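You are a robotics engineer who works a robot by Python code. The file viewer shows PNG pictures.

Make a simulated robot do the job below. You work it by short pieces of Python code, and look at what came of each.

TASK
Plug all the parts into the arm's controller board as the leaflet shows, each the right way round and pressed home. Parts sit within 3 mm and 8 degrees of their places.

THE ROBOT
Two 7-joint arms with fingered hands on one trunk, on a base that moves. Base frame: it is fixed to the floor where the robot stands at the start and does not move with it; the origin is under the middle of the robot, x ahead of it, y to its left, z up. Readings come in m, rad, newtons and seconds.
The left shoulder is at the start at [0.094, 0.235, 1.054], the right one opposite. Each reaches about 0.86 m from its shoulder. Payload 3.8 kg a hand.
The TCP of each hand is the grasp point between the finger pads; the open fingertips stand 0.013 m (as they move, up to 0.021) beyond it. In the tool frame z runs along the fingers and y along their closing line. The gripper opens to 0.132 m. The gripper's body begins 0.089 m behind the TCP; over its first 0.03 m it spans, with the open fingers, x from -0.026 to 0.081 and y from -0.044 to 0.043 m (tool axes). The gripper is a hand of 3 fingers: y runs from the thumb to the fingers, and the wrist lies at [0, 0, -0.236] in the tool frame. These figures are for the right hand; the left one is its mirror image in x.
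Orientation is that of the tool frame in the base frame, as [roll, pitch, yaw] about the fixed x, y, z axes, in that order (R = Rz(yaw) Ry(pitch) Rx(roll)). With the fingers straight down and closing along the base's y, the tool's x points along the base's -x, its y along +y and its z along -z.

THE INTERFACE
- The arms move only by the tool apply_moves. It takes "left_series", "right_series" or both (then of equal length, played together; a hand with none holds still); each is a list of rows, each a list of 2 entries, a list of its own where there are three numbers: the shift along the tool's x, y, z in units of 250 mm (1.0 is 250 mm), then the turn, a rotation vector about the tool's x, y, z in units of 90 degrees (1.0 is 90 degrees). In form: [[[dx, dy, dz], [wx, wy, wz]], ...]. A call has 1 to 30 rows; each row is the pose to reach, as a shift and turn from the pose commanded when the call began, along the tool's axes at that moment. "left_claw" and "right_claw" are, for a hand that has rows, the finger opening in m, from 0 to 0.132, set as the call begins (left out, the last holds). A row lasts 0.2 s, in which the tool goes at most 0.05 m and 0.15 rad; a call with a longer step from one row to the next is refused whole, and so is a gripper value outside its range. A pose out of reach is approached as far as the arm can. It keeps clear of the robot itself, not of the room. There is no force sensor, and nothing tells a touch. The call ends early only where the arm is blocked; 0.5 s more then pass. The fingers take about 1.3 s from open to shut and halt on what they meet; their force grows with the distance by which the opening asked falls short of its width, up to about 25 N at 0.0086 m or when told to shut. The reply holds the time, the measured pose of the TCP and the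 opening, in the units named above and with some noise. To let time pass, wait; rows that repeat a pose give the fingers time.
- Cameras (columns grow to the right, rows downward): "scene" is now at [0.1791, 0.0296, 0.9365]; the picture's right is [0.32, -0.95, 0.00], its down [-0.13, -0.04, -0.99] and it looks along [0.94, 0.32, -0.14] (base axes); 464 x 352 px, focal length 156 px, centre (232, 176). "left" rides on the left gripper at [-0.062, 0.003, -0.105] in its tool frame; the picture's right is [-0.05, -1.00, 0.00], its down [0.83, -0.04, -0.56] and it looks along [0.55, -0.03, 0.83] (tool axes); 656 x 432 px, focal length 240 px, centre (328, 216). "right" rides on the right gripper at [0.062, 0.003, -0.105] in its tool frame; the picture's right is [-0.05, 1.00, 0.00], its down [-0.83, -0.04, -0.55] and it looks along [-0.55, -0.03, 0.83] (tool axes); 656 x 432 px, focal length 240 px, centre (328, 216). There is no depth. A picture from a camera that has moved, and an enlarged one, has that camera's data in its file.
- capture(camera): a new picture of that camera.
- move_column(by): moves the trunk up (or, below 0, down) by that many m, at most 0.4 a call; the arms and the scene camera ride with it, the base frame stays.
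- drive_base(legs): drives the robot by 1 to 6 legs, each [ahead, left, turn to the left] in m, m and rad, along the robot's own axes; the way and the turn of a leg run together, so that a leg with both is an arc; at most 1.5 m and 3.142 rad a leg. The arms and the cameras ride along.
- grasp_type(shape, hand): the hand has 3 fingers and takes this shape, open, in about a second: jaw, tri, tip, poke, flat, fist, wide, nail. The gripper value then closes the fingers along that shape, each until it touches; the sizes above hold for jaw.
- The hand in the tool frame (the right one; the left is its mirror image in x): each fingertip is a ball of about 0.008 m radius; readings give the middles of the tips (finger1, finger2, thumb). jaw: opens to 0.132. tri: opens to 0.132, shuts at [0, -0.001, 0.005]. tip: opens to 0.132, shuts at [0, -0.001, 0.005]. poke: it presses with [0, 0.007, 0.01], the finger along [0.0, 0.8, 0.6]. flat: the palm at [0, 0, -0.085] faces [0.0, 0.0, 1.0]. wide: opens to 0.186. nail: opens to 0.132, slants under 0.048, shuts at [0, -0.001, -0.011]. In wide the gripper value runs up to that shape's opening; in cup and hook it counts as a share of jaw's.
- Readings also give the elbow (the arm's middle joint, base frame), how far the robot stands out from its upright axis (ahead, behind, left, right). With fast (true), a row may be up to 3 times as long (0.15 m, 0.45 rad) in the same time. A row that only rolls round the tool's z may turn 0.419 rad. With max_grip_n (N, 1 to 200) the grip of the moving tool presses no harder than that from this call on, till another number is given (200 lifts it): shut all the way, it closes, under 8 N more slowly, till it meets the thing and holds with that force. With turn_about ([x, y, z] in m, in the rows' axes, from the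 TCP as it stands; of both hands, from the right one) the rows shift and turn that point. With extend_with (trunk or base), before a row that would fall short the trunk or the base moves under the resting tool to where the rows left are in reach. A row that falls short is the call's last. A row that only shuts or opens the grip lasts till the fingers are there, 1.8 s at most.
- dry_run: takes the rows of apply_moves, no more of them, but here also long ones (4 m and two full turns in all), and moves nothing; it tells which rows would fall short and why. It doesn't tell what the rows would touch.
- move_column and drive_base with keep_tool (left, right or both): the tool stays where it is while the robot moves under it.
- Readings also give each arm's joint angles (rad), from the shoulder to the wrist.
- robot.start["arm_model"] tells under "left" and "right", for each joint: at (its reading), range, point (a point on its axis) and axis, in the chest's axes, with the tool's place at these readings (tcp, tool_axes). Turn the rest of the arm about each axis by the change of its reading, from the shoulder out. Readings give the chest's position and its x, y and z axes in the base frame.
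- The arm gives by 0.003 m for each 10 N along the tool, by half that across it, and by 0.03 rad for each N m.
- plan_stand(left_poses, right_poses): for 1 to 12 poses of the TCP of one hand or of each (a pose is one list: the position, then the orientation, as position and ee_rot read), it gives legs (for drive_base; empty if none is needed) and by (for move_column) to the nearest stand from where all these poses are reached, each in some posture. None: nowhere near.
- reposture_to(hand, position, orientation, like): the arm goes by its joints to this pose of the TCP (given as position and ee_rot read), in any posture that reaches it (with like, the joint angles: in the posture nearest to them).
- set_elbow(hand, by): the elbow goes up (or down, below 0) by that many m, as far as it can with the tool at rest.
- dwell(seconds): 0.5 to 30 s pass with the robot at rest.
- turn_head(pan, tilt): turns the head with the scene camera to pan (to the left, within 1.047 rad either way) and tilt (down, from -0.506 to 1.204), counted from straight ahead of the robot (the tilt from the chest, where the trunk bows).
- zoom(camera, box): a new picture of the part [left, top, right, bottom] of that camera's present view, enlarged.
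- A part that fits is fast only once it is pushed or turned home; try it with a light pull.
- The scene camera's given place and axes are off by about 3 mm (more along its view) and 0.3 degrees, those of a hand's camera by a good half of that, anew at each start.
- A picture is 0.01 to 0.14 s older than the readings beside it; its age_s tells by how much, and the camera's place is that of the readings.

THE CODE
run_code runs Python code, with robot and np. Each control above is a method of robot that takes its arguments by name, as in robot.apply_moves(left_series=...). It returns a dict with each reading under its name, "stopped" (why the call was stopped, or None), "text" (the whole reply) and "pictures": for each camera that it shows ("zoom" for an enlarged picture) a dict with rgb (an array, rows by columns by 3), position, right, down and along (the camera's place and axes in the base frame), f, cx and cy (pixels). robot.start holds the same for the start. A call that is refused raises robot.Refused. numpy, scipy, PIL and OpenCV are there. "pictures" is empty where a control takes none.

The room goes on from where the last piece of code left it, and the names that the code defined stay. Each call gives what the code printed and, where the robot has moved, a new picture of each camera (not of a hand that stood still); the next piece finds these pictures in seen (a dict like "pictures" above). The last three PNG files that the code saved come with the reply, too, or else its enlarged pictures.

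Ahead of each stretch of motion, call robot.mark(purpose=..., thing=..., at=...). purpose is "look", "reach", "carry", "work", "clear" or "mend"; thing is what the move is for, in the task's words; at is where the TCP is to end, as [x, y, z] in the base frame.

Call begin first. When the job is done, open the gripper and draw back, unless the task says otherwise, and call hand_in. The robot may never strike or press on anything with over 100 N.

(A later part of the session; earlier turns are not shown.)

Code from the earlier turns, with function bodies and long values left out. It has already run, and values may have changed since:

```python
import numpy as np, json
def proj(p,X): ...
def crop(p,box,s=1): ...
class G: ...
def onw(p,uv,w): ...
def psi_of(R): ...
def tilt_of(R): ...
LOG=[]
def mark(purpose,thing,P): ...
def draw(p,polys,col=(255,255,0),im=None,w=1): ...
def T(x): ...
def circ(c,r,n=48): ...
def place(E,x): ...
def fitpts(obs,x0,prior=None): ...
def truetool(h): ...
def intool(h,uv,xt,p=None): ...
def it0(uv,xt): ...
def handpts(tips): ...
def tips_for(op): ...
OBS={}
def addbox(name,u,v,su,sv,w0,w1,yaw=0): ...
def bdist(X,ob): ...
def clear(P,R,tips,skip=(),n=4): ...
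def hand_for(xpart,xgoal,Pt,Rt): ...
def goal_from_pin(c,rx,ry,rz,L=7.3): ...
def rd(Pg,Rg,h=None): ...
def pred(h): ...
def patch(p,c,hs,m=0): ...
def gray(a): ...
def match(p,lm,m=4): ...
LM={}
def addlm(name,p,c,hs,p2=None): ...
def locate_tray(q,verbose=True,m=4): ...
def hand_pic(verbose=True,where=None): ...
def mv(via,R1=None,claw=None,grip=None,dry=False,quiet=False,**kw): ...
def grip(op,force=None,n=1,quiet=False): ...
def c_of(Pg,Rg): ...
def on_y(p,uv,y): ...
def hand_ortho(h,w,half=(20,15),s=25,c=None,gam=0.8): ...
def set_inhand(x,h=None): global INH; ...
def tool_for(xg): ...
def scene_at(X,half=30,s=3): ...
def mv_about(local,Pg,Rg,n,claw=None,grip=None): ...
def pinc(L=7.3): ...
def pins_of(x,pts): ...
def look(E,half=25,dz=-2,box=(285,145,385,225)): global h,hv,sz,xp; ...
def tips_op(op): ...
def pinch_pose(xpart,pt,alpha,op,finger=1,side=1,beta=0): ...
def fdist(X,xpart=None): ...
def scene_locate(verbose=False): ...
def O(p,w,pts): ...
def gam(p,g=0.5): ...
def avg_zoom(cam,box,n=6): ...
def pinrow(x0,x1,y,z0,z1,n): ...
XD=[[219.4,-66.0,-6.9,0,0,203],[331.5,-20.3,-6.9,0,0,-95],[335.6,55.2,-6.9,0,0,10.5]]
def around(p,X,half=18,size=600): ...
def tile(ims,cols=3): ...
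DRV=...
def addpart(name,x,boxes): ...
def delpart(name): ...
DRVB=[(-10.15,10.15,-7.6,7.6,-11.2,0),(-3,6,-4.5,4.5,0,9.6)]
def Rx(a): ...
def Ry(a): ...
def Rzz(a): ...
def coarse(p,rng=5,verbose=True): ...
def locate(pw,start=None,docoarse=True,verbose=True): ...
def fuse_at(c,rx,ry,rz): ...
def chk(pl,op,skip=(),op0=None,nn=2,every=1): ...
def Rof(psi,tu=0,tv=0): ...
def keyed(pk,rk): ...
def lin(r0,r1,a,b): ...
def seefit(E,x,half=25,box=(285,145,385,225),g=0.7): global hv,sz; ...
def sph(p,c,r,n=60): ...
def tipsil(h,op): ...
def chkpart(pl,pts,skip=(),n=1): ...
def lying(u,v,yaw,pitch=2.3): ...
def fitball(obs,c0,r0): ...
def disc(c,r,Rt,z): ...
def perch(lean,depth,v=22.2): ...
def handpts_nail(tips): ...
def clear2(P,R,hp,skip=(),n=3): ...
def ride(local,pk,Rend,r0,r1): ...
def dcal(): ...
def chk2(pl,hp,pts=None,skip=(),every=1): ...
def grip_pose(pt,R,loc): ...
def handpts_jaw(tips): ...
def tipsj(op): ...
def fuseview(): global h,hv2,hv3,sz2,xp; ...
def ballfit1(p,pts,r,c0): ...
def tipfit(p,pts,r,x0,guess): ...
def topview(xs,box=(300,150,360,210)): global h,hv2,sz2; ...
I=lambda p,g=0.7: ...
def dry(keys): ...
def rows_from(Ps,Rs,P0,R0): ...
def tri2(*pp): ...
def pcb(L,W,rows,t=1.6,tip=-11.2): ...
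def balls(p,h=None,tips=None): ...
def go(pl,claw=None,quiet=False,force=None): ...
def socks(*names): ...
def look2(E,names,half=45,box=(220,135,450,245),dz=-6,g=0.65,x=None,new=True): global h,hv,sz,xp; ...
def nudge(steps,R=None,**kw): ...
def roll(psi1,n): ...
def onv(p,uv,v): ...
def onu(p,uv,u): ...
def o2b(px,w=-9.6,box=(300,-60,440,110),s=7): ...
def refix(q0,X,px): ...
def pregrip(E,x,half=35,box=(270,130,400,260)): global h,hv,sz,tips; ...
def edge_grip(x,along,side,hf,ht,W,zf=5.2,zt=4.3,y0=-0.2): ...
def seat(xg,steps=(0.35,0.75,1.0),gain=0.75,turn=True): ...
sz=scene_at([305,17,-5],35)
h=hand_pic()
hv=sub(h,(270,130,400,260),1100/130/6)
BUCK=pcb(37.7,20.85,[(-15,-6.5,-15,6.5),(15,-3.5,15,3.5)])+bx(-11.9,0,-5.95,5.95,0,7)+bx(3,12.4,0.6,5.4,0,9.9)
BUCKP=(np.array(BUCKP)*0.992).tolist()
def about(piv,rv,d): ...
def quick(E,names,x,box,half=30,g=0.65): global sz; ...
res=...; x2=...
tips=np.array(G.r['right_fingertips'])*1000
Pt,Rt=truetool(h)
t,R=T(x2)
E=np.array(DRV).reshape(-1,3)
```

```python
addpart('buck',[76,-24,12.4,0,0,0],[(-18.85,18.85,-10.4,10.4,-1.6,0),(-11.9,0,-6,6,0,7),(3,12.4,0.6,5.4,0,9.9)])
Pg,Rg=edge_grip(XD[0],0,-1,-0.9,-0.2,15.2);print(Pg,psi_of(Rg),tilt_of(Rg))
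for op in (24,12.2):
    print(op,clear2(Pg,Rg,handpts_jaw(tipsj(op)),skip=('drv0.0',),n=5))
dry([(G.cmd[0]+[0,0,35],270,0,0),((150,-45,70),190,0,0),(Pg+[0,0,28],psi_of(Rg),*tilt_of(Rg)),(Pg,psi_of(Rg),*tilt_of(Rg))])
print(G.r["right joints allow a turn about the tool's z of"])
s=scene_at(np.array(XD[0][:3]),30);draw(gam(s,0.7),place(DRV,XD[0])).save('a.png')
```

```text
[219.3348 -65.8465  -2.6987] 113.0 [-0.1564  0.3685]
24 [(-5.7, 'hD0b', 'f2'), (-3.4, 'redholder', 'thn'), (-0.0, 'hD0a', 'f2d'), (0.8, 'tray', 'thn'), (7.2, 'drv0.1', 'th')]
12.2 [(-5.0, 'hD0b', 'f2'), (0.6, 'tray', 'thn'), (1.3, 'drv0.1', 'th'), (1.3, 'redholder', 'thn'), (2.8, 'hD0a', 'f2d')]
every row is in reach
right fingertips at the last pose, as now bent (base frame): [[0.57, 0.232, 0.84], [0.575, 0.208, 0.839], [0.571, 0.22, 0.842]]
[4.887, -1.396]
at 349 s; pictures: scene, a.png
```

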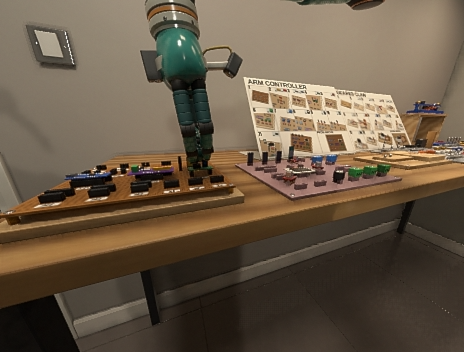

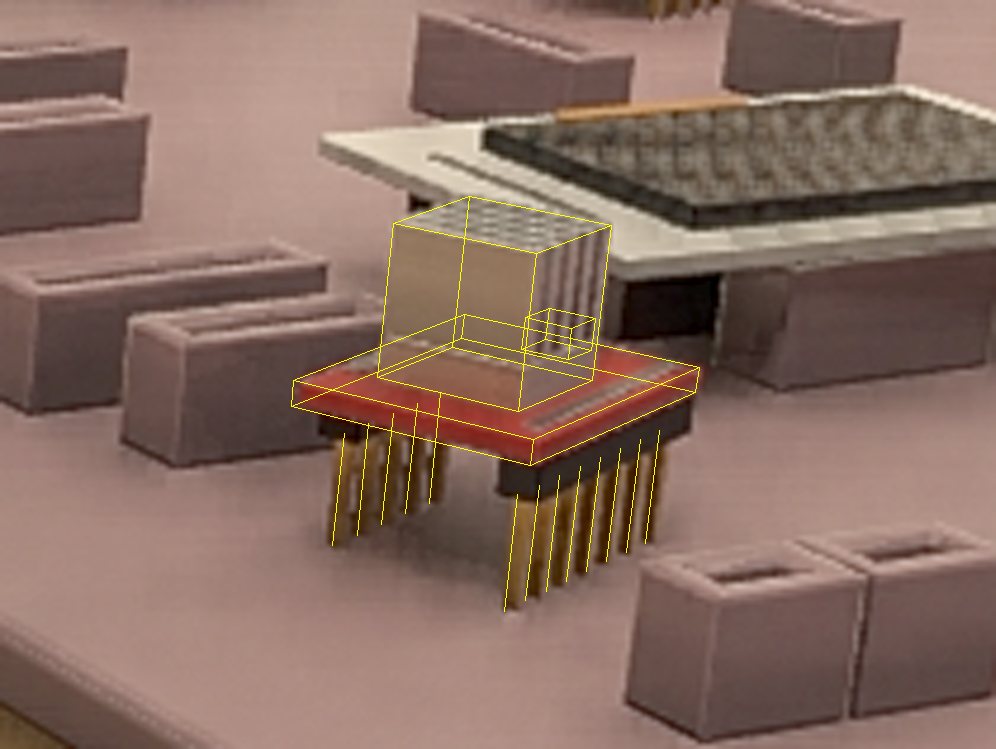

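```python
def grip4(x,k,hf,ht,along=0):
    "k: board psi 0/90/180/270"
    W=15.2 if k in(90,270) else 20.3
    xx=list(x);xx[5]=x[5]+k-90
    return edge_grip(xx,along,1,hf,ht,W),W
for i in range(3):
    for k in (0,90,180,270):
        (Pg,Rg),W=grip4(XD[i],k,-0.9,-0.2)
        print(i,k,'psi %.0f'%psi_of(Rg))
        for op in (W+6,W-3): print('    ',op,clear2(Pg,Rg,handpts_jaw(tipsj(op)),skip=('drv%d.0'%i,'tray'),n=3))
for k in ('hD0a','hD0b','hD1a','hD1b','hD2a','hD2b','redholder','yelholder','h1','h2','radio','disp.0','disp.1','disp.2'): print(k,OBS[k])
from PIL import Image,ImageDraw
def plan(c,half,extra=(),name='a.png',S=900):
    im=Image.new('RGB',(S,S),'white');d=ImageDraw.Draw(im);s=S/2/half
    f=lambda p:((p[0]-c[0])*s+S/2,S/2-(p[1]-c[1])*s)
    for k,(cc,hh,yaw) in OBS.items():
        if k in('tray','board'): continue
        a=np.radians(yaw);Q=np.array([[np.cos(a),-np.sin(a)],[np.sin(a),np.cos(a)]])
        d.polygon([f(cc[:2]+Q@(hh[:2]*q)) for q in ((1,1),(1,-1),(-1,-1),(-1,1))],outline='black');d.text(f(cc),'%s %.1f'%(k,cc[2]+hh[2]),fill='blue')
    for p,r in extra:
        x,y=f(p);d.ellipse([x-r*s,y-r*s,x+r*s,y+r*s],outline='red')
    im.save(name)
plan((310,0),130,S=1300)
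```

```text
0 0 psi 203
     26.3 [(0.1, 'redholder', 'f1'), (1.6, 'disp.0', 'thd'), (6.5, 'disp.1', 'thd')]
     17.3 [(-0.6, 'redholder', 'f1'), (4.2, 'disp.0', 'thd'), (5.2, 'drv0.1', 'f1')]
0 90 psi 293
     21.2 [(-5.2, 'hD0b', 'th'), (-4.7, 'redholder', 'f2'), (5.1, 'hD0a', 'thn')]
     12.2 [(-2.9, 'hD0b', 'thn'), (-2.2, 'redholder', 'f2d'), (1.3, 'drv0.1', 'th')]
0 180 psi 23
     26.3 [(-1.7, 'hD0b', 'f1'), (-1.1, 'disp.0', 'f1d'), (2.1, 'disp.1', 'f1d')]
     17.3 [(-4.4, 'hD0b', 'f1'), (0.8, 'disp.0', 'f1d'), (2.4, 'drv0.1', 'th')]
0 270 psi 113
     21.2 [(-5.7, 'hD0b', 'f2'), (-2.5, 'redholder', 'thn'), (0.7, 'hD0a', 'f2d')]
     12.2 [(-5.0, 'hD0b', 'f2'), (1.3, 'drv0.1', 'th'), (1.3, 'redholder', 'thn')]
1 0 psi 265
     26.3 [(-5.6, 'hD2b', 'f2'), (-0.9, 'hD2a', 'f2'), (5.8, 'hBb', 'thd')]
     17.3 [(-4.9, 'hD2a', 'f2'), (-3.6, 'hD2b', 'f2n'), (5.2, 'drv1.1', 'f1')]
1 90 psi 355
     21.2 [(1.2, 'hD2a', 'th'), (3.9, 'disp.0', 'thd'), (5.8, 'drv1.1', 'th')]
     12.2 [(0.9, 'hD2a', 'th'), (1.3, 'drv1.1', 'th'), (6.8, 'disp.0', 'thd')]
1 180 psi 85
     26.3 [(-2.9, 'hD2b', 'th'), (-0.1, 'hBb', 'f1d'), (-0.0, 'hD2a', 'th')]
     17.3 [(-3.5, 'hD2a', 'th'), (-1.5, 'hD2b', 'th'), (2.1, 'hBb', 'f1d')]
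1 270 psi 175
     21.2 [(-5.7, 'hD2a', 'f1'), (1.1, 'disp.0', 'f1d'), (3.0, 'hD2b', 'f1')]
     12.2 [(-5.7, 'hD2a', 'f1'), (1.3, 'drv1.1', 'th'), (2.6, 'hD2b', 'f1')]
2 0 psi 10
     26.3 [(-1.4, 'radio', 'f1'), (7.4, 'hSL', 'f1d'), (9.1, 'drv2.1', 'f2')]
     17.3 [(-3.5, 'radio', 'f1'), (5.2, 'drv2.1', 'f2'), (8.7, 'hSL', 'f1d')]
2 90 psi 101
     21.2 [(-9.5, 'radio', 'f2'), (4.7, 'cap2', 'f1d'), (5.8, 'drv2.1', 'th')]
     12.2 [(-10.0, 'radio', 'f2d'), (1.3, 'drv2.1', 'th'), (4.1, 'cap2', 'f1d')]
2 180 psi 190
     26.3 [(1.5, 'cap2', 'f2d'), (6.9, 'drv2.1', 'th'), (8.1, 'radio', 'th')]
     17.3 [(1.4, 'cap2', 'f2d'), (2.4, 'drv2.1', 'th'), (7.3, 'radio', 'th')]
2 270 psi 280
     21.2 [(-8.4, 'radio', 'th'), (-3.0, 'rel0', 'f1d'), (2.7, 'hBb', 'f2d')]
     12.2 [(-8.4, 'radio', 'thd'), (-2.5, 'rel0', 'f1d'), (1.3, 'drv2.1', 'th')]
hD0a (array([220.  , -31.  , -13.85]), array([11.25,  2.9 ,  4.25]), 0)
hD0b (array([220.  , -43.7 , -13.85]), array([8.65, 2.9 , 4.25]), 0)
hD1a (array([268.  , -31.  , -13.85]), array([11.25,  2.9 ,  4.25]), 0)
hD1b (array([268.  , -43.7 , -13.85]), array([8.65, 2.9 , 4.25]), 0)
hD2a (array([316.  , -31.  , -13.85]), array([11.25,  2.9 ,  4.25]), 0)
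hD2b (array([316.  , -43.7 , -13.85]), array([8.65, 2.9 , 4.25]), 0)
redholder (array([220.  , -92.8 , -13.85]), array([9.8 , 2.9 , 4.25]), 0)
yelholder (array([260.  , -92.8 , -13.85]), array([9.8 , 2.9 , 4.25]), 0)
h1 (array([230.  ,  27.2 , -13.85]), array([26.5 ,  3.1 ,  4.25]), 0)
h2 (array([230.  ,   7.3 , -13.85]), array([14.3 ,  3.1 ,  4.25]), 0)
radio (array([340.6 ,  76.3 ,   4.45]), array([ 8.25,  2.5 , 22.55]), 0)
disp.0 (array([271. , -31.7, -12.4]), array([26. , 17. ,  5.5]), -2.2)
disp.1 (array([270.9616, -32.6993,  -5.9   ]), array([19., 12.,  1.]), -2.2)
disp.2 (array([271.5182, -18.21  ,  -6.6   ]), array([8. , 1.5, 0.3]), -2.2)
at 349 s; pictures: a.png
```

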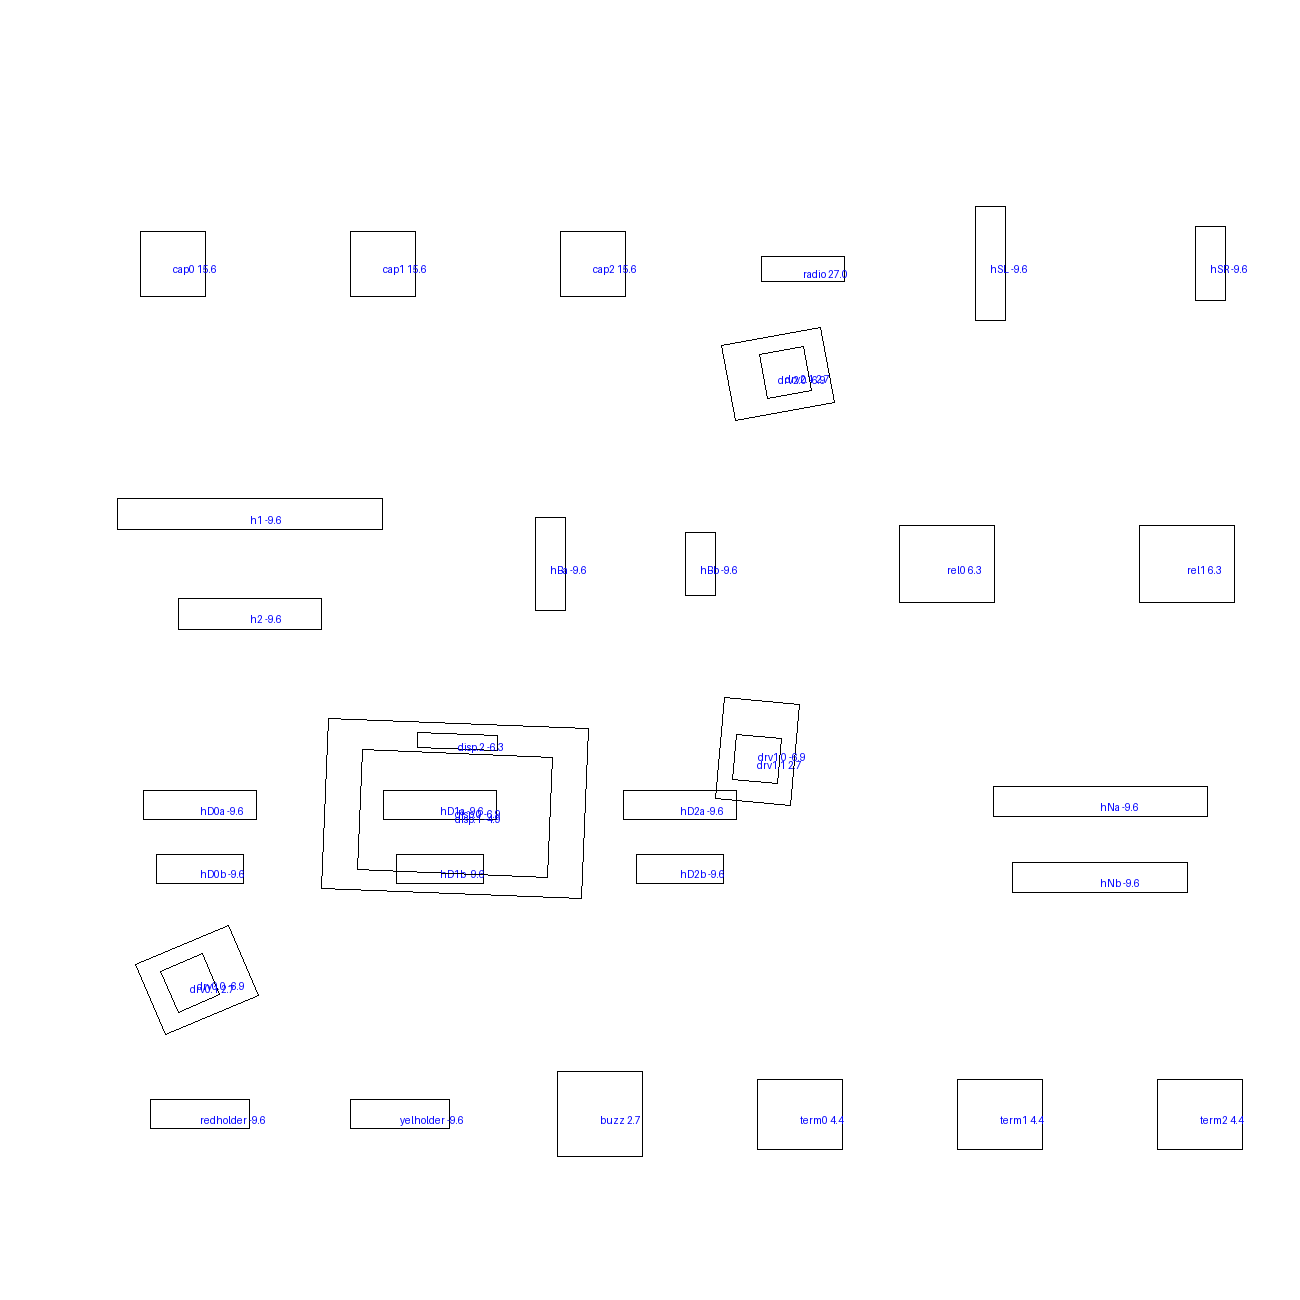

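```python
print([ (j['range']) for j in robot.start['arm_model']['right']['joints']] if 'joints' in robot.start['arm_model']['right'] else robot.start['arm_model']['right'].keys())
for u in (-4,-44,-84):
    for seq in ((190,100,10,0),(190,280,350,360)):
        print(u,seq,end=': ')
        dry([(G.cmd[0]+[0,0,35],270,0,0),((219,-66,30),seq[0],0,0),((100,-64,70),seq[1],0,0),((u,-64,50),seq[2],0,0),((u,-64,24),seq[3],0,0),((u,-64,22),seq[3],0,0)])
print('drv1');dry([(G.cmd[0]+[0,0,35],270,0,0),((200,-40,70),150,0,0),((300,-20,50),50,0,0),((331,-20,25),-5,0,0),((331,-20,-3),-5,0,0)])
```

```text
dict_keys(['at', 'range', 'point', 'axis', 'slides', 'tcp', 'tool_axes'])
-4 (190, 100, 10, 0): every row is in reach
right fingertips at the last pose, as now bent (base frame): [[0.624, 0.437, 0.866], [0.601, 0.442, 0.865], [0.613, 0.44, 0.868]]
-4 (190, 280, 350, 360): every row is in reach
right fingertips at the last pose, as now bent (base frame): [[0.624, 0.437, 0.866], [0.601, 0.442, 0.865], [0.613, 0.44, 0.868]]
-44 (190, 100, 10, 0): every row is in reach
right fingertips at the last pose, as now bent (base frame): [[0.631, 0.477, 0.866], [0.608, 0.481, 0.865], [0.62, 0.48, 0.868]]
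-44 (190, 280, 350, 360): every row is in reach
right fingertips at the last pose, as now bent (base frame): [[0.631, 0.477, 0.866], [0.608, 0.481, 0.865], [0.62, 0.48, 0.868]]
-84 (190, 100, 10, 0): every row is in reach
right fingertips at the last pose, as now bent (base frame): [[0.638, 0.516, 0.866], [0.615, 0.52, 0.865], [0.627, 0.519, 0.868]]
-84 (190, 280, 350, 360): every row is in reach
right fingertips at the last pose, as now bent (base frame): [[0.638, 0.516, 0.866], [0.615, 0.52, 0.865], [0.627, 0.519, 0.868]]
drv1
every row is in reach
right fingertips at the last pose, as now bent (base frame): [[0.61, 0.099, 0.839], [0.587, 0.105, 0.838], [0.598, 0.103, 0.841]]
at 349 s; pictures: scene
```

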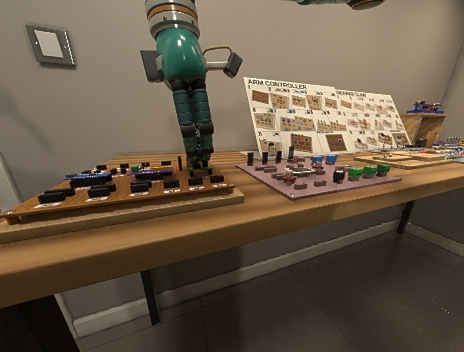

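```python
print(robot.start['arm_model']['right']['range'])
def dryq(keys):
    r=robot.dry_run(right_series=rows_from(np.array([k[0] for k in keys],float),[Rof(*k[1:]) for k in keys],*G.cmd));return r['text'].split('\n')[0][:150]
for u in (-4,-84):
    for seq in ((190,100,10,-10),(190,100,10,-25),(190,280,350,370),(190,280,350,385)):
        print(u,seq,dryq([(G.cmd[0]+[0,0,35],270,0,0),((219,-66,30),seq[0],0,0),((100,-64,70),seq[1],0,0),((u,-64,50),seq[2],0,0),((u,-64,24),seq[3],0,0)]))
# q7 seen so far
for L in LOG[::6]:
    try:
        c=L['cmd'];q=L.get('r',L).get('right_joint angles') if 'r' in L else None
        print(c[0].round(0),round(psi_of(c[1])),None if q is None else np.round(q,2))
    except Exception as e: print(L.keys());break
```

```text
[[-1.15192, 2.96706], [-0.40143, 2.56563], [-2.56563, 2.56563], [0.03491, 2.51327], [-2.86234, 2.86234], [-2.00713, 2.00713], [-3.00197, 3.00197]]
-4 (190, 100, 10, -10) every row is in reach
-4 (190, 100, 10, -25) right hand would fall short: row 5 (row 5: joint 1, 7 at its end (1 is at the shoulder); short by 0.01 m and 0.244 rad; another posture of the arm rea
-4 (190, 280, 350, 370) right hand would fall short: row 5 (row 5: joint 7 at its end (1 is at the shoulder); short by 0.007 m and 0.105 rad; another posture of the arm reach
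-4 (190, 280, 350, 385) right hand would fall short: row 5 (row 5: joint 6, 7 at its end (1 is at the shoulder); short by 0.015 m and 0.367 rad; another posture of the arm re
-84 (190, 100, 10, -10) every row is in reach
-84 (190, 100, 10, -25) right hand would fall short: row 5 (row 5: joint 1, 7 at its end (1 is at the shoulder); short by 0.009 m and 0.227 rad; another posture of the arm re
-84 (190, 280, 350, 370) right hand would fall short: row 5 (row 5: joint 7 at its end (1 is at the shoulder); short by 0.007 m and 0.105 rad; another posture of the arm reach
-84 (190, 280, 350, 385) right hand would fall short: row 5 (row 5: joint 7 at its end (1 is at the shoulder); short by 0.015 m and 0.367 rad; another posture of the arm reach
dict_keys(['stopped', 'text', 'time_s', 'left_position', 'left_ee_rot', 'left_opening', 'left_shape', 'left_fingertips', 'left_joint angles', 'left_elbow', 'right_position', 'right_ee_rot', 'right_opening', 'right_shape', 'right_fingertips', 'right_joint angles', 'right_elbow', "right joints allow a turn about the tool's z of", 'trunk travel left (down, up)', 'robot x, y, heading', 'stands out', 'chest position', 'chest axes', 'head pan, tilt'])
at 349 s; pictures: scene
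```

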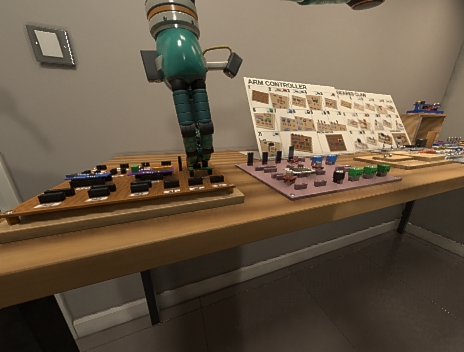

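```python
def grip4(x,k,hf,ht,along=0):
    "k: board psi 0/90/180/270"
    W=15.2 if k in(90,270) else 20.3
    xx=list(x);xx[5]=x[5]+k-90
    return edge_grip(xx,along,1,hf,ht,W,y0=0.05 if W<16 else 0.7),W
(Pg,Rg),W=grip4(XD[2],180,-0.9,-0.2);print(Pg,psi_of(Rg),tilt_of(Rg))
offT=np.array([0.3,-0.9,0.4])
P0=G.cmd[0].copy()
mark('clear','buck converter 5V',P0+[8,4,40])
pl=keyed([(1,P0+[0,0.8,10]),(2,P0+[1,1.5,24]),(3,P0+[8,4,38])],[(1,270,7.2,0),(2,270,6,0),(3,266,4,0)])
r=go(pl)
Ph=Pg-offT+[0,0,30];ps=psi_of(Rg)
mark('reach','red driver',Pg)
pl=keyed([(2,(120,-10,72)),(6,(260,33,72)),(9,Ph+[-4,-1,24]),(12,Ph)],lin(0,11,(266,4,0),(ps,*tilt_of(Rg))))
chk2(pl,handpts_jaw(tipsj(27)),every=2)
print(robot.dry_run(right_series=rows_from(*pl))['text'][:100])
plr=pl
sz=scene_at([76,-24,9],30);draw(gam(sz,0.65),place(BUCK,[76.03,-23.95,12.4,0,0,0])).save('b.png')
```

```text
[336.316   55.3327  -2.7042] 190.5 [-0.3341 -0.0619]
rows 3 max step 15.9 mm 0.078 rad
t 349.7 P [ 84.85 -20.07  62.72] psi 265.72 tilt [ 3.84 -0.08] open 0.1 stopped None q [ 2.27  0.98 -1.42  1.99  1.86 -1.56 -1.57]
rows 12 max step 41.0 mm 0.132 rad
0 [ 95.3 -14.8  76.4] [(39.6, 'sdispR', 'thn'), (40.4, 'buck.2', 'f2n')] 
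2 [148.8   0.2  82.1] [(58.3, 'buck.2', 'f2n'), (62.6, 'sdispR', 'f2n')] 
4 [225.8  24.2  82.1] [(59.3, 'cap1', 'thn'), (61.5, 'cap0', 'thn')] 
6 [289.9  44.1  78.3] [(45.1, 'radio', 'thn'), (50.4, 'cap2', 'thn')] 
8 [331.3  56.8  61. ] [(22.0, 'radio', 'thn'), (32.5, 'cap2', 'f2n')] 
10 [334.8  57.7  41.6] [(9.1, 'radio', 'th'), (12.9, 'cap2', 'f2n')] 
11 [335.3  57.8  37. ] [(7.0, 'radio', 'th'), (8.9, 'cap2', 'f2n')] 
every row is in reach
right fingertips at the last pose, as now bent (base frame): [[0.66, 0.085, 0.
at 350 s; pictures: scene, right, b.png
```

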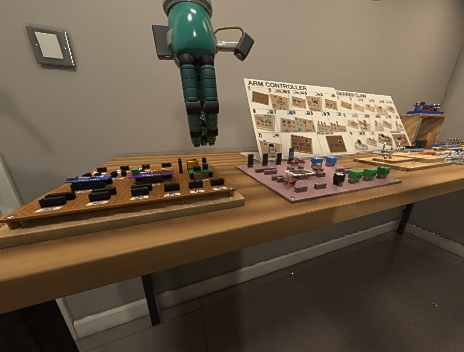

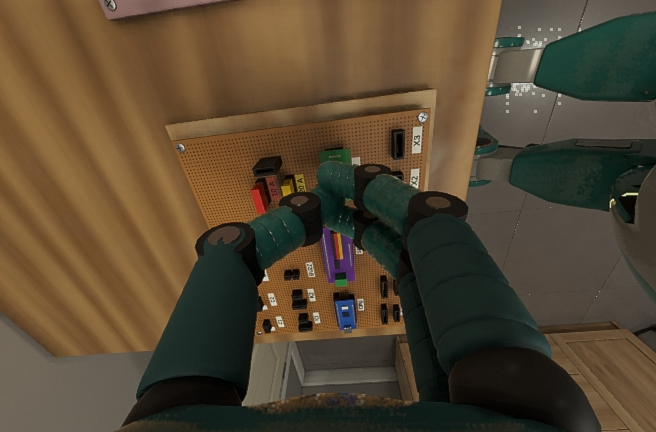

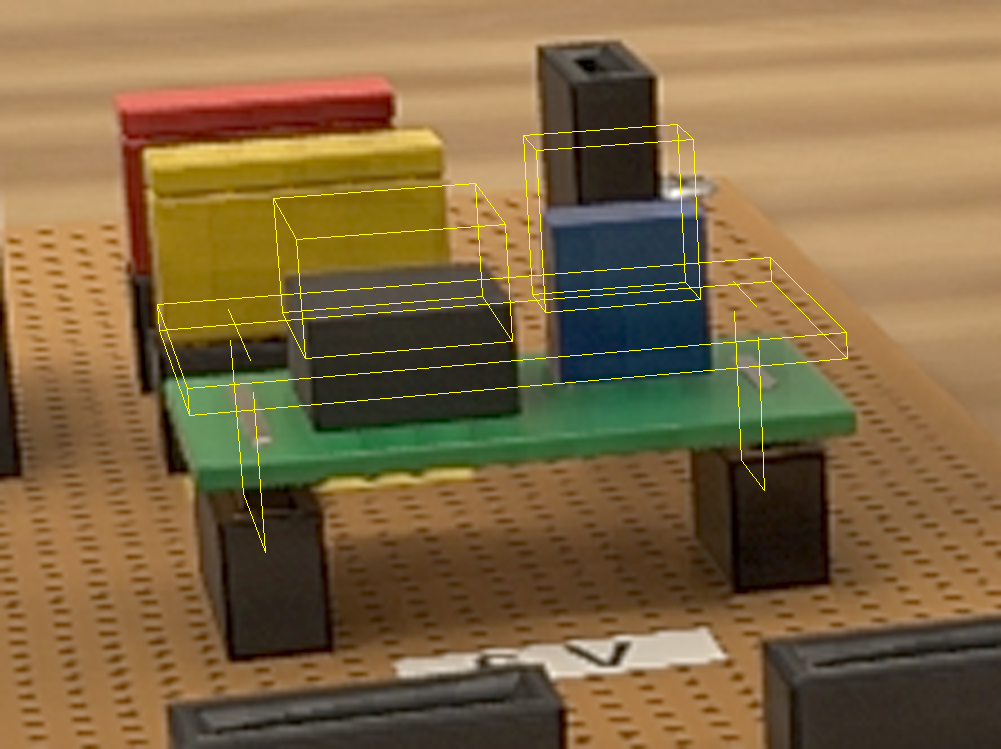

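```python
r=go(plr,claw=27)
LM.pop('drv2',None)
h=hand_pic()
hv=around(h,np.array(XD[2][:3]),30) if False else None
def hview(h,X,half=22,S=1100):
    c=proj(h,np.array(X,float));d=(np.array(X)-h['position'])@h['along'];r_=half*h['f']/d
    return crop(h,(c[0]-r_,c[1]-r_*0.85,c[0]+r_,c[1]+r_*0.85),S/(2*r_))
hv=hview(h,XD[2][:3]);draw(gam(hv,0.7),place(DRV,XD[2])).save('a.png')
scene_locate();sz=scene_at(np.array(XD[2][:3]),30);draw(gam(sz,0.7),place(DRV,XD[2])).save('b.png')
```

```text
t 354.5 P [336.52  56.7   28.22] psi 190.36 tilt [-0.5  -0.32] open 26.3 stopped None q [ 2.13  1.57 -1.57  1.83  1.82 -1.46 -1.04]
tray fix 6 adj [ 0.61 -1.26  0.06  1.17 -1.49  1.68] res {'dispO': 0.48} rms 0.14
true tool [337.18  55.55  28.33] psi 190.45 tilt [-0.41 -0.26] true-cmd [ 1.16 -0.68  1.44]
at 355 s; pictures: scene, right, a.png, b.png
```

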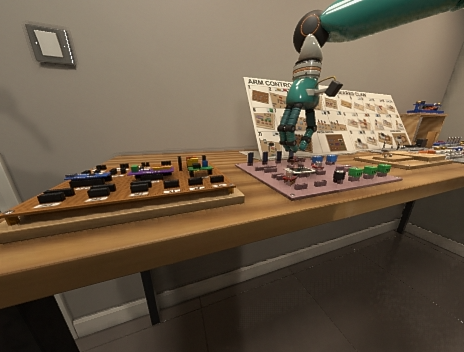

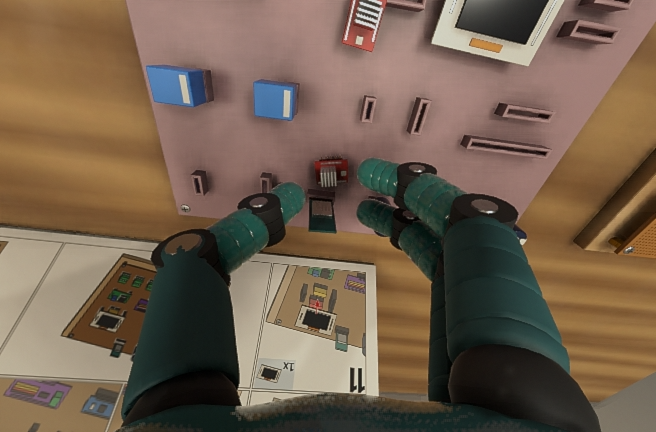

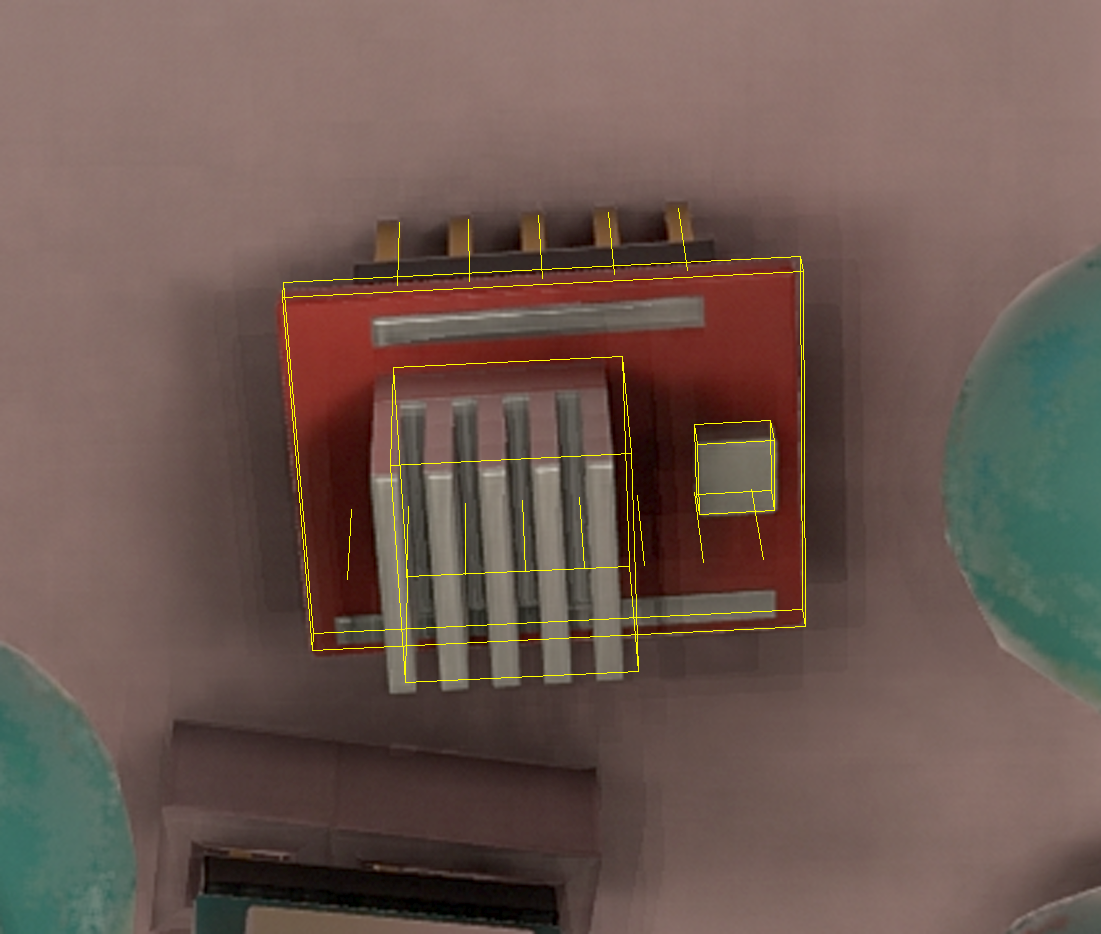

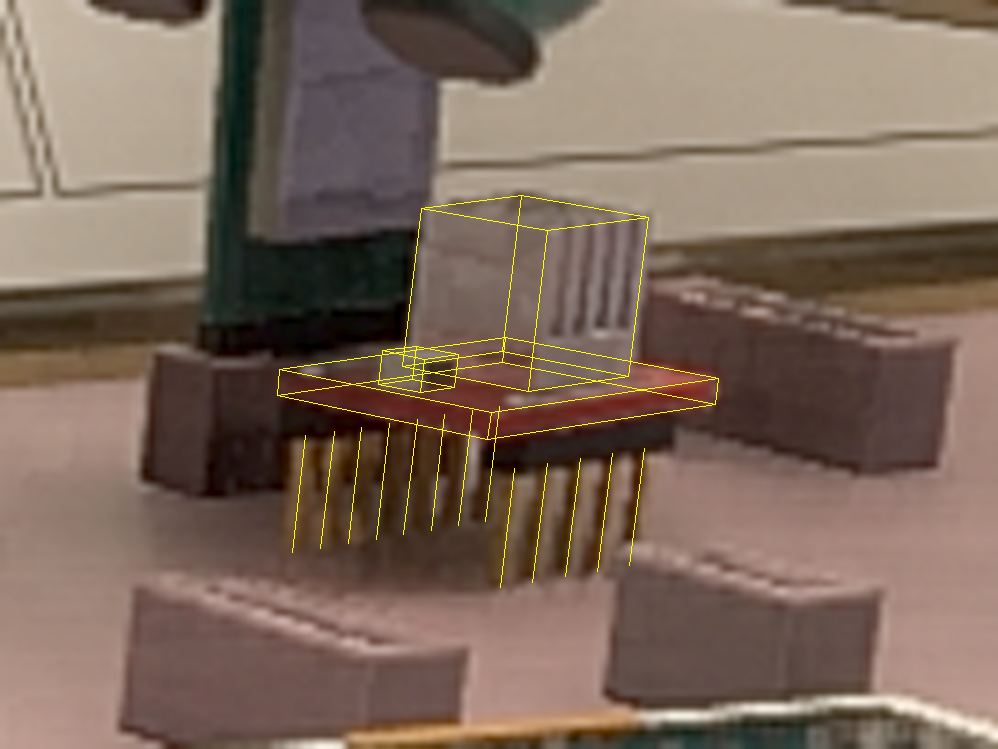

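```python
DRVP=[[10.15,-7.6,0],[-10.15,-7.6,0],[-10.15,7.6,0],[10.15,7.6,0]]
xd,res=fitpts([(hv,DRVP,[(278,300),(800,272),(805,628),(312,655)])],XD[2],prior=[5,5,0.02,0.02,0.02,10]);print(xd.round(2),np.round(res,2))
print(onw(hv,(372,477),2.7),onw(hv,(613,463),2.7),onw(hv,(625,680),2.7),onw(hv,(388,692),2.7))
DRV=[np.array(e,float) for e in DRV]
for e in DRV:
    if np.abs(e[:,0]-(-3)).min()<1e-6 or np.abs(e[:,0]-6).min()<1e-6:
        e[:,0]+=0.5
DRVB=[(-10.15,10.15,-7.6,7.6,-11.2,0),(-2.5,6.5,-4.5,4.5,0,9.6)]
(Pg,Rg),W=grip4(xd,180,-0.9,-0.2);Pc,Rc=c_of(Pg,Rg);d=Pc-G.cmd[0];print(Pg,d)
print(clear2(Pg,Rg,handpts_jaw(tipsj(26.3)),n=5))
r=nudge([d*[1,1,0.25],d*[1,1,0.6],d*[1,1,0.88],d],R=Rc)
pregrip(DRV,xd,half=30,box=(275,140,390,245))
```

```text
[335.7   55.28  -6.9    0.     0.    10.87] [ 0.04  0.06  0.01 -0.01 -0.02 -0.03 -0.03 -0.03  0.    0.    0.    0.    0.    0.01]
[[342.966   52.3987   2.7   ]] [[334.1293  50.6811   2.7   ]] [[332.3204  59.4811   2.7   ]] [[341.3225  61.1694   2.7   ]]
[336.4104  55.4202  -2.7041] [ -0.7686  -0.1318 -31.0367]
[(0.9, 'tray', 'f2n'), (1.6, 'cap2', 'f2d'), (3.1, 'drv2.0', 'f1'), (7.9, 'drv2.1', 'th'), (8.2, 'radio', 'th')]
t 355.6 P [334.7   54.86  -2.78] psi 190.88 tilt [-0.34  0.05] open 26.3 stopped None q [ 2.07  1.55 -1.58  1.85  1.77 -1.38 -1.03]
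tray fix 7 adj [-0.33  0.25  0.27  1.72 -2.09  1.57] res {'dispO': 0.44} rms 0.12
true tool [334.5   55.28  -2.44] psi 190.97 tilt [-0.22  0.15] true-cmd [-0.75 -0.82  1.7 ]
open 26.3 [[12.6, 20.5, 6.7], [-11.8, 21.0, 4.6], [0.4, -21.6, 4.0]] 
tips in part frame [[-21.68, -12.39, -2.21], [-22.21, 12.01, -0.03], [20.41, -0.13, 0.39]]
at 356 s; pictures: scene, right, a.png, b.png
```

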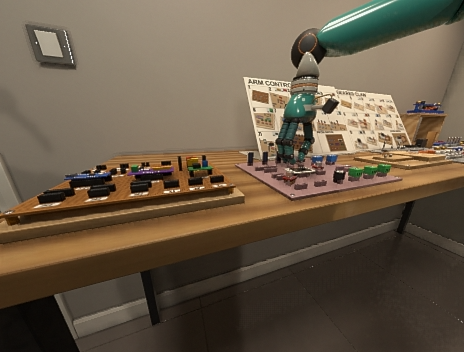

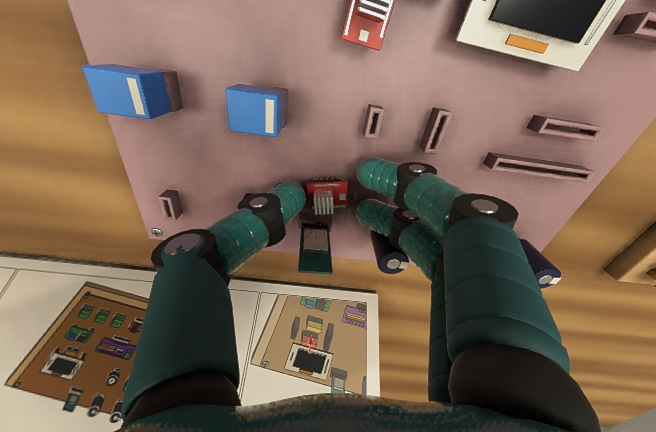

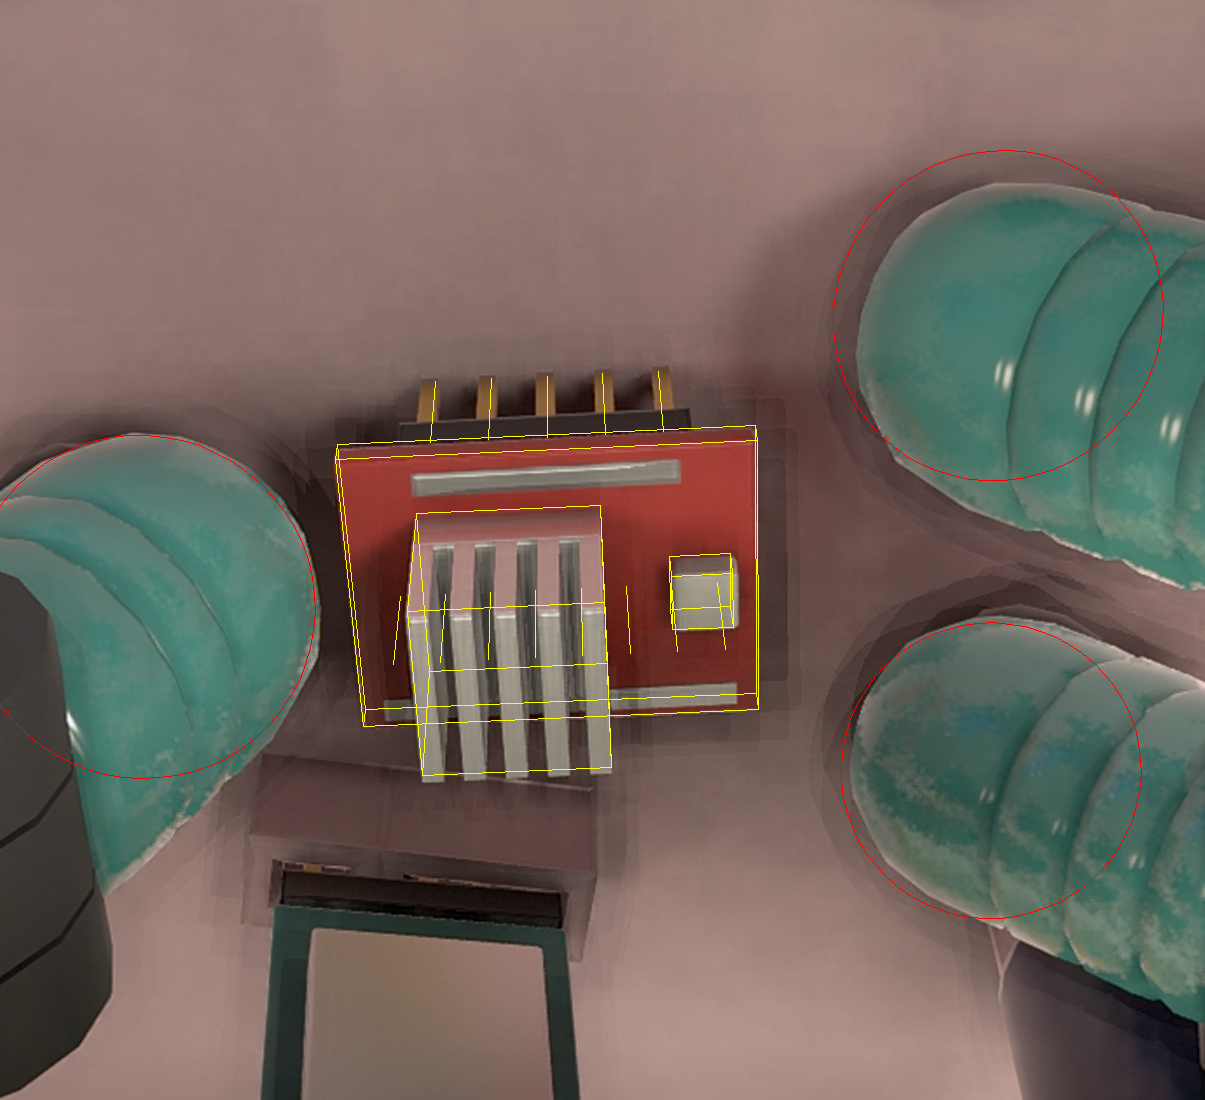

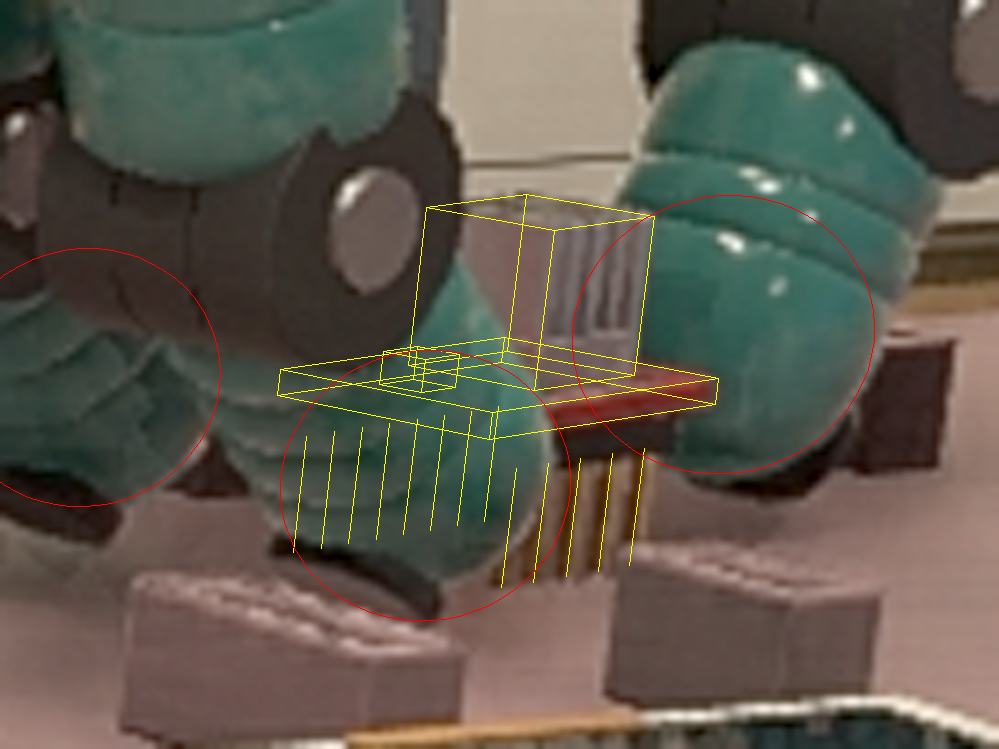

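```python
r=nudge([(1.6,0.3,-0.6)])
h=hand_pic()
```

```text
t 356.1 P [336.33  55.45  -3.48] psi 190.93 tilt [-0.38 -0.02] open 26.3 stopped None q [ 2.07  1.55 -1.58  1.85  1.77 -1.38 -1.04]
tray fix 7 adj [ 0.15  0.    0.08  1.7  -1.97 -0.73] res {'dispO': 0.43} rms 0.12
true tool [336.73  55.64  -3.32] psi 190.89 tilt [-0.27  0.08] true-cmd [-0.12 -0.76  1.42]
at 356 s; pictures: scene, 7464_zoom.png, 7465_zoom.png, 7466_zoom.png
```

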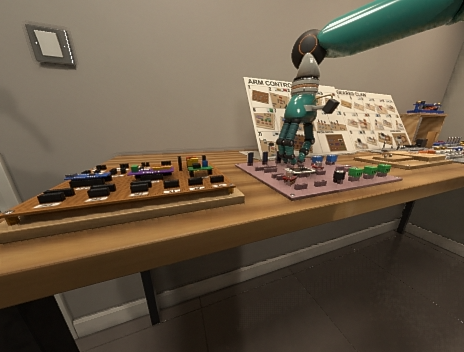

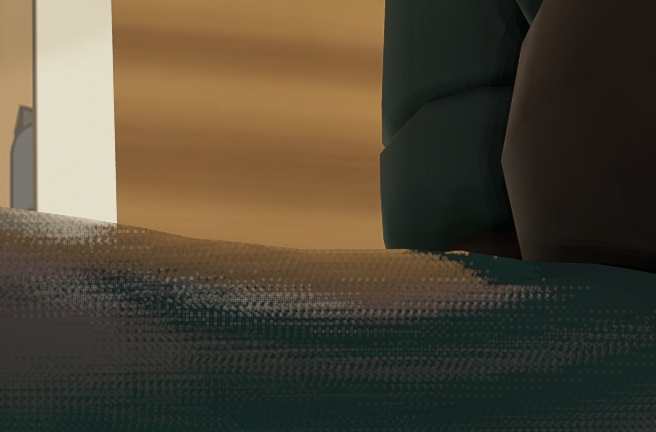

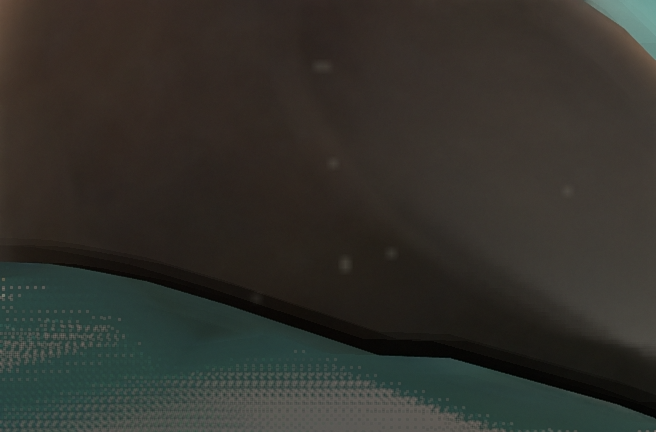

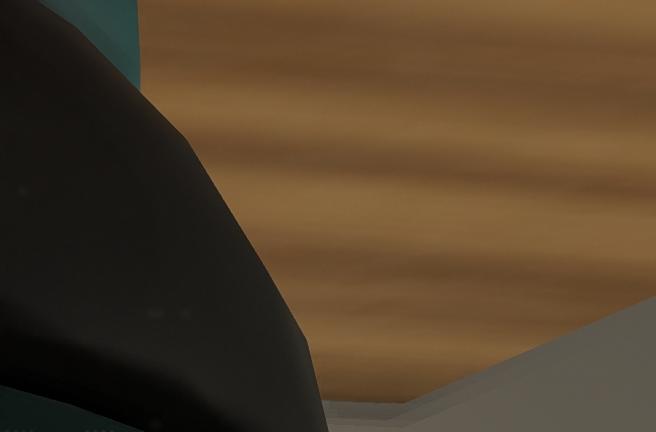

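```python
r=nudge([(0,0,0)]*4,claw=7,force=6)
pregrip(DRV,xd,half=30,box=(275,140,390,245))
```

```text
t 357.7 P [336.23  55.43  -3.38] psi 190.93 tilt [-0.38 -0.02] open 14.4 stopped None q [ 2.07  1.55 -1.58  1.85  1.77 -1.38 -1.03]
tray fix 7 adj [ 0.1  -0.08  0.14  2.08 -2.75 -1.06] res {'dispO': 0.4} rms 0.12
true tool [336.68  55.58  -3.15] psi 190.87 tilt [-0.22  0.1 ] true-cmd [-0.16 -0.82  1.59]
open 14.4 [[12.2, 15.1, 6.0], [-12.1, 15.2, 5.8], [0.0, -16.7, 4.1]] 
tips in part frame [[-14.09, -12.08, -2.23], [-14.19, 12.22, -1.97], [17.71, 0.12, -0.41]]
at 358 s; pictures: scene, right, a.png, b.png
```

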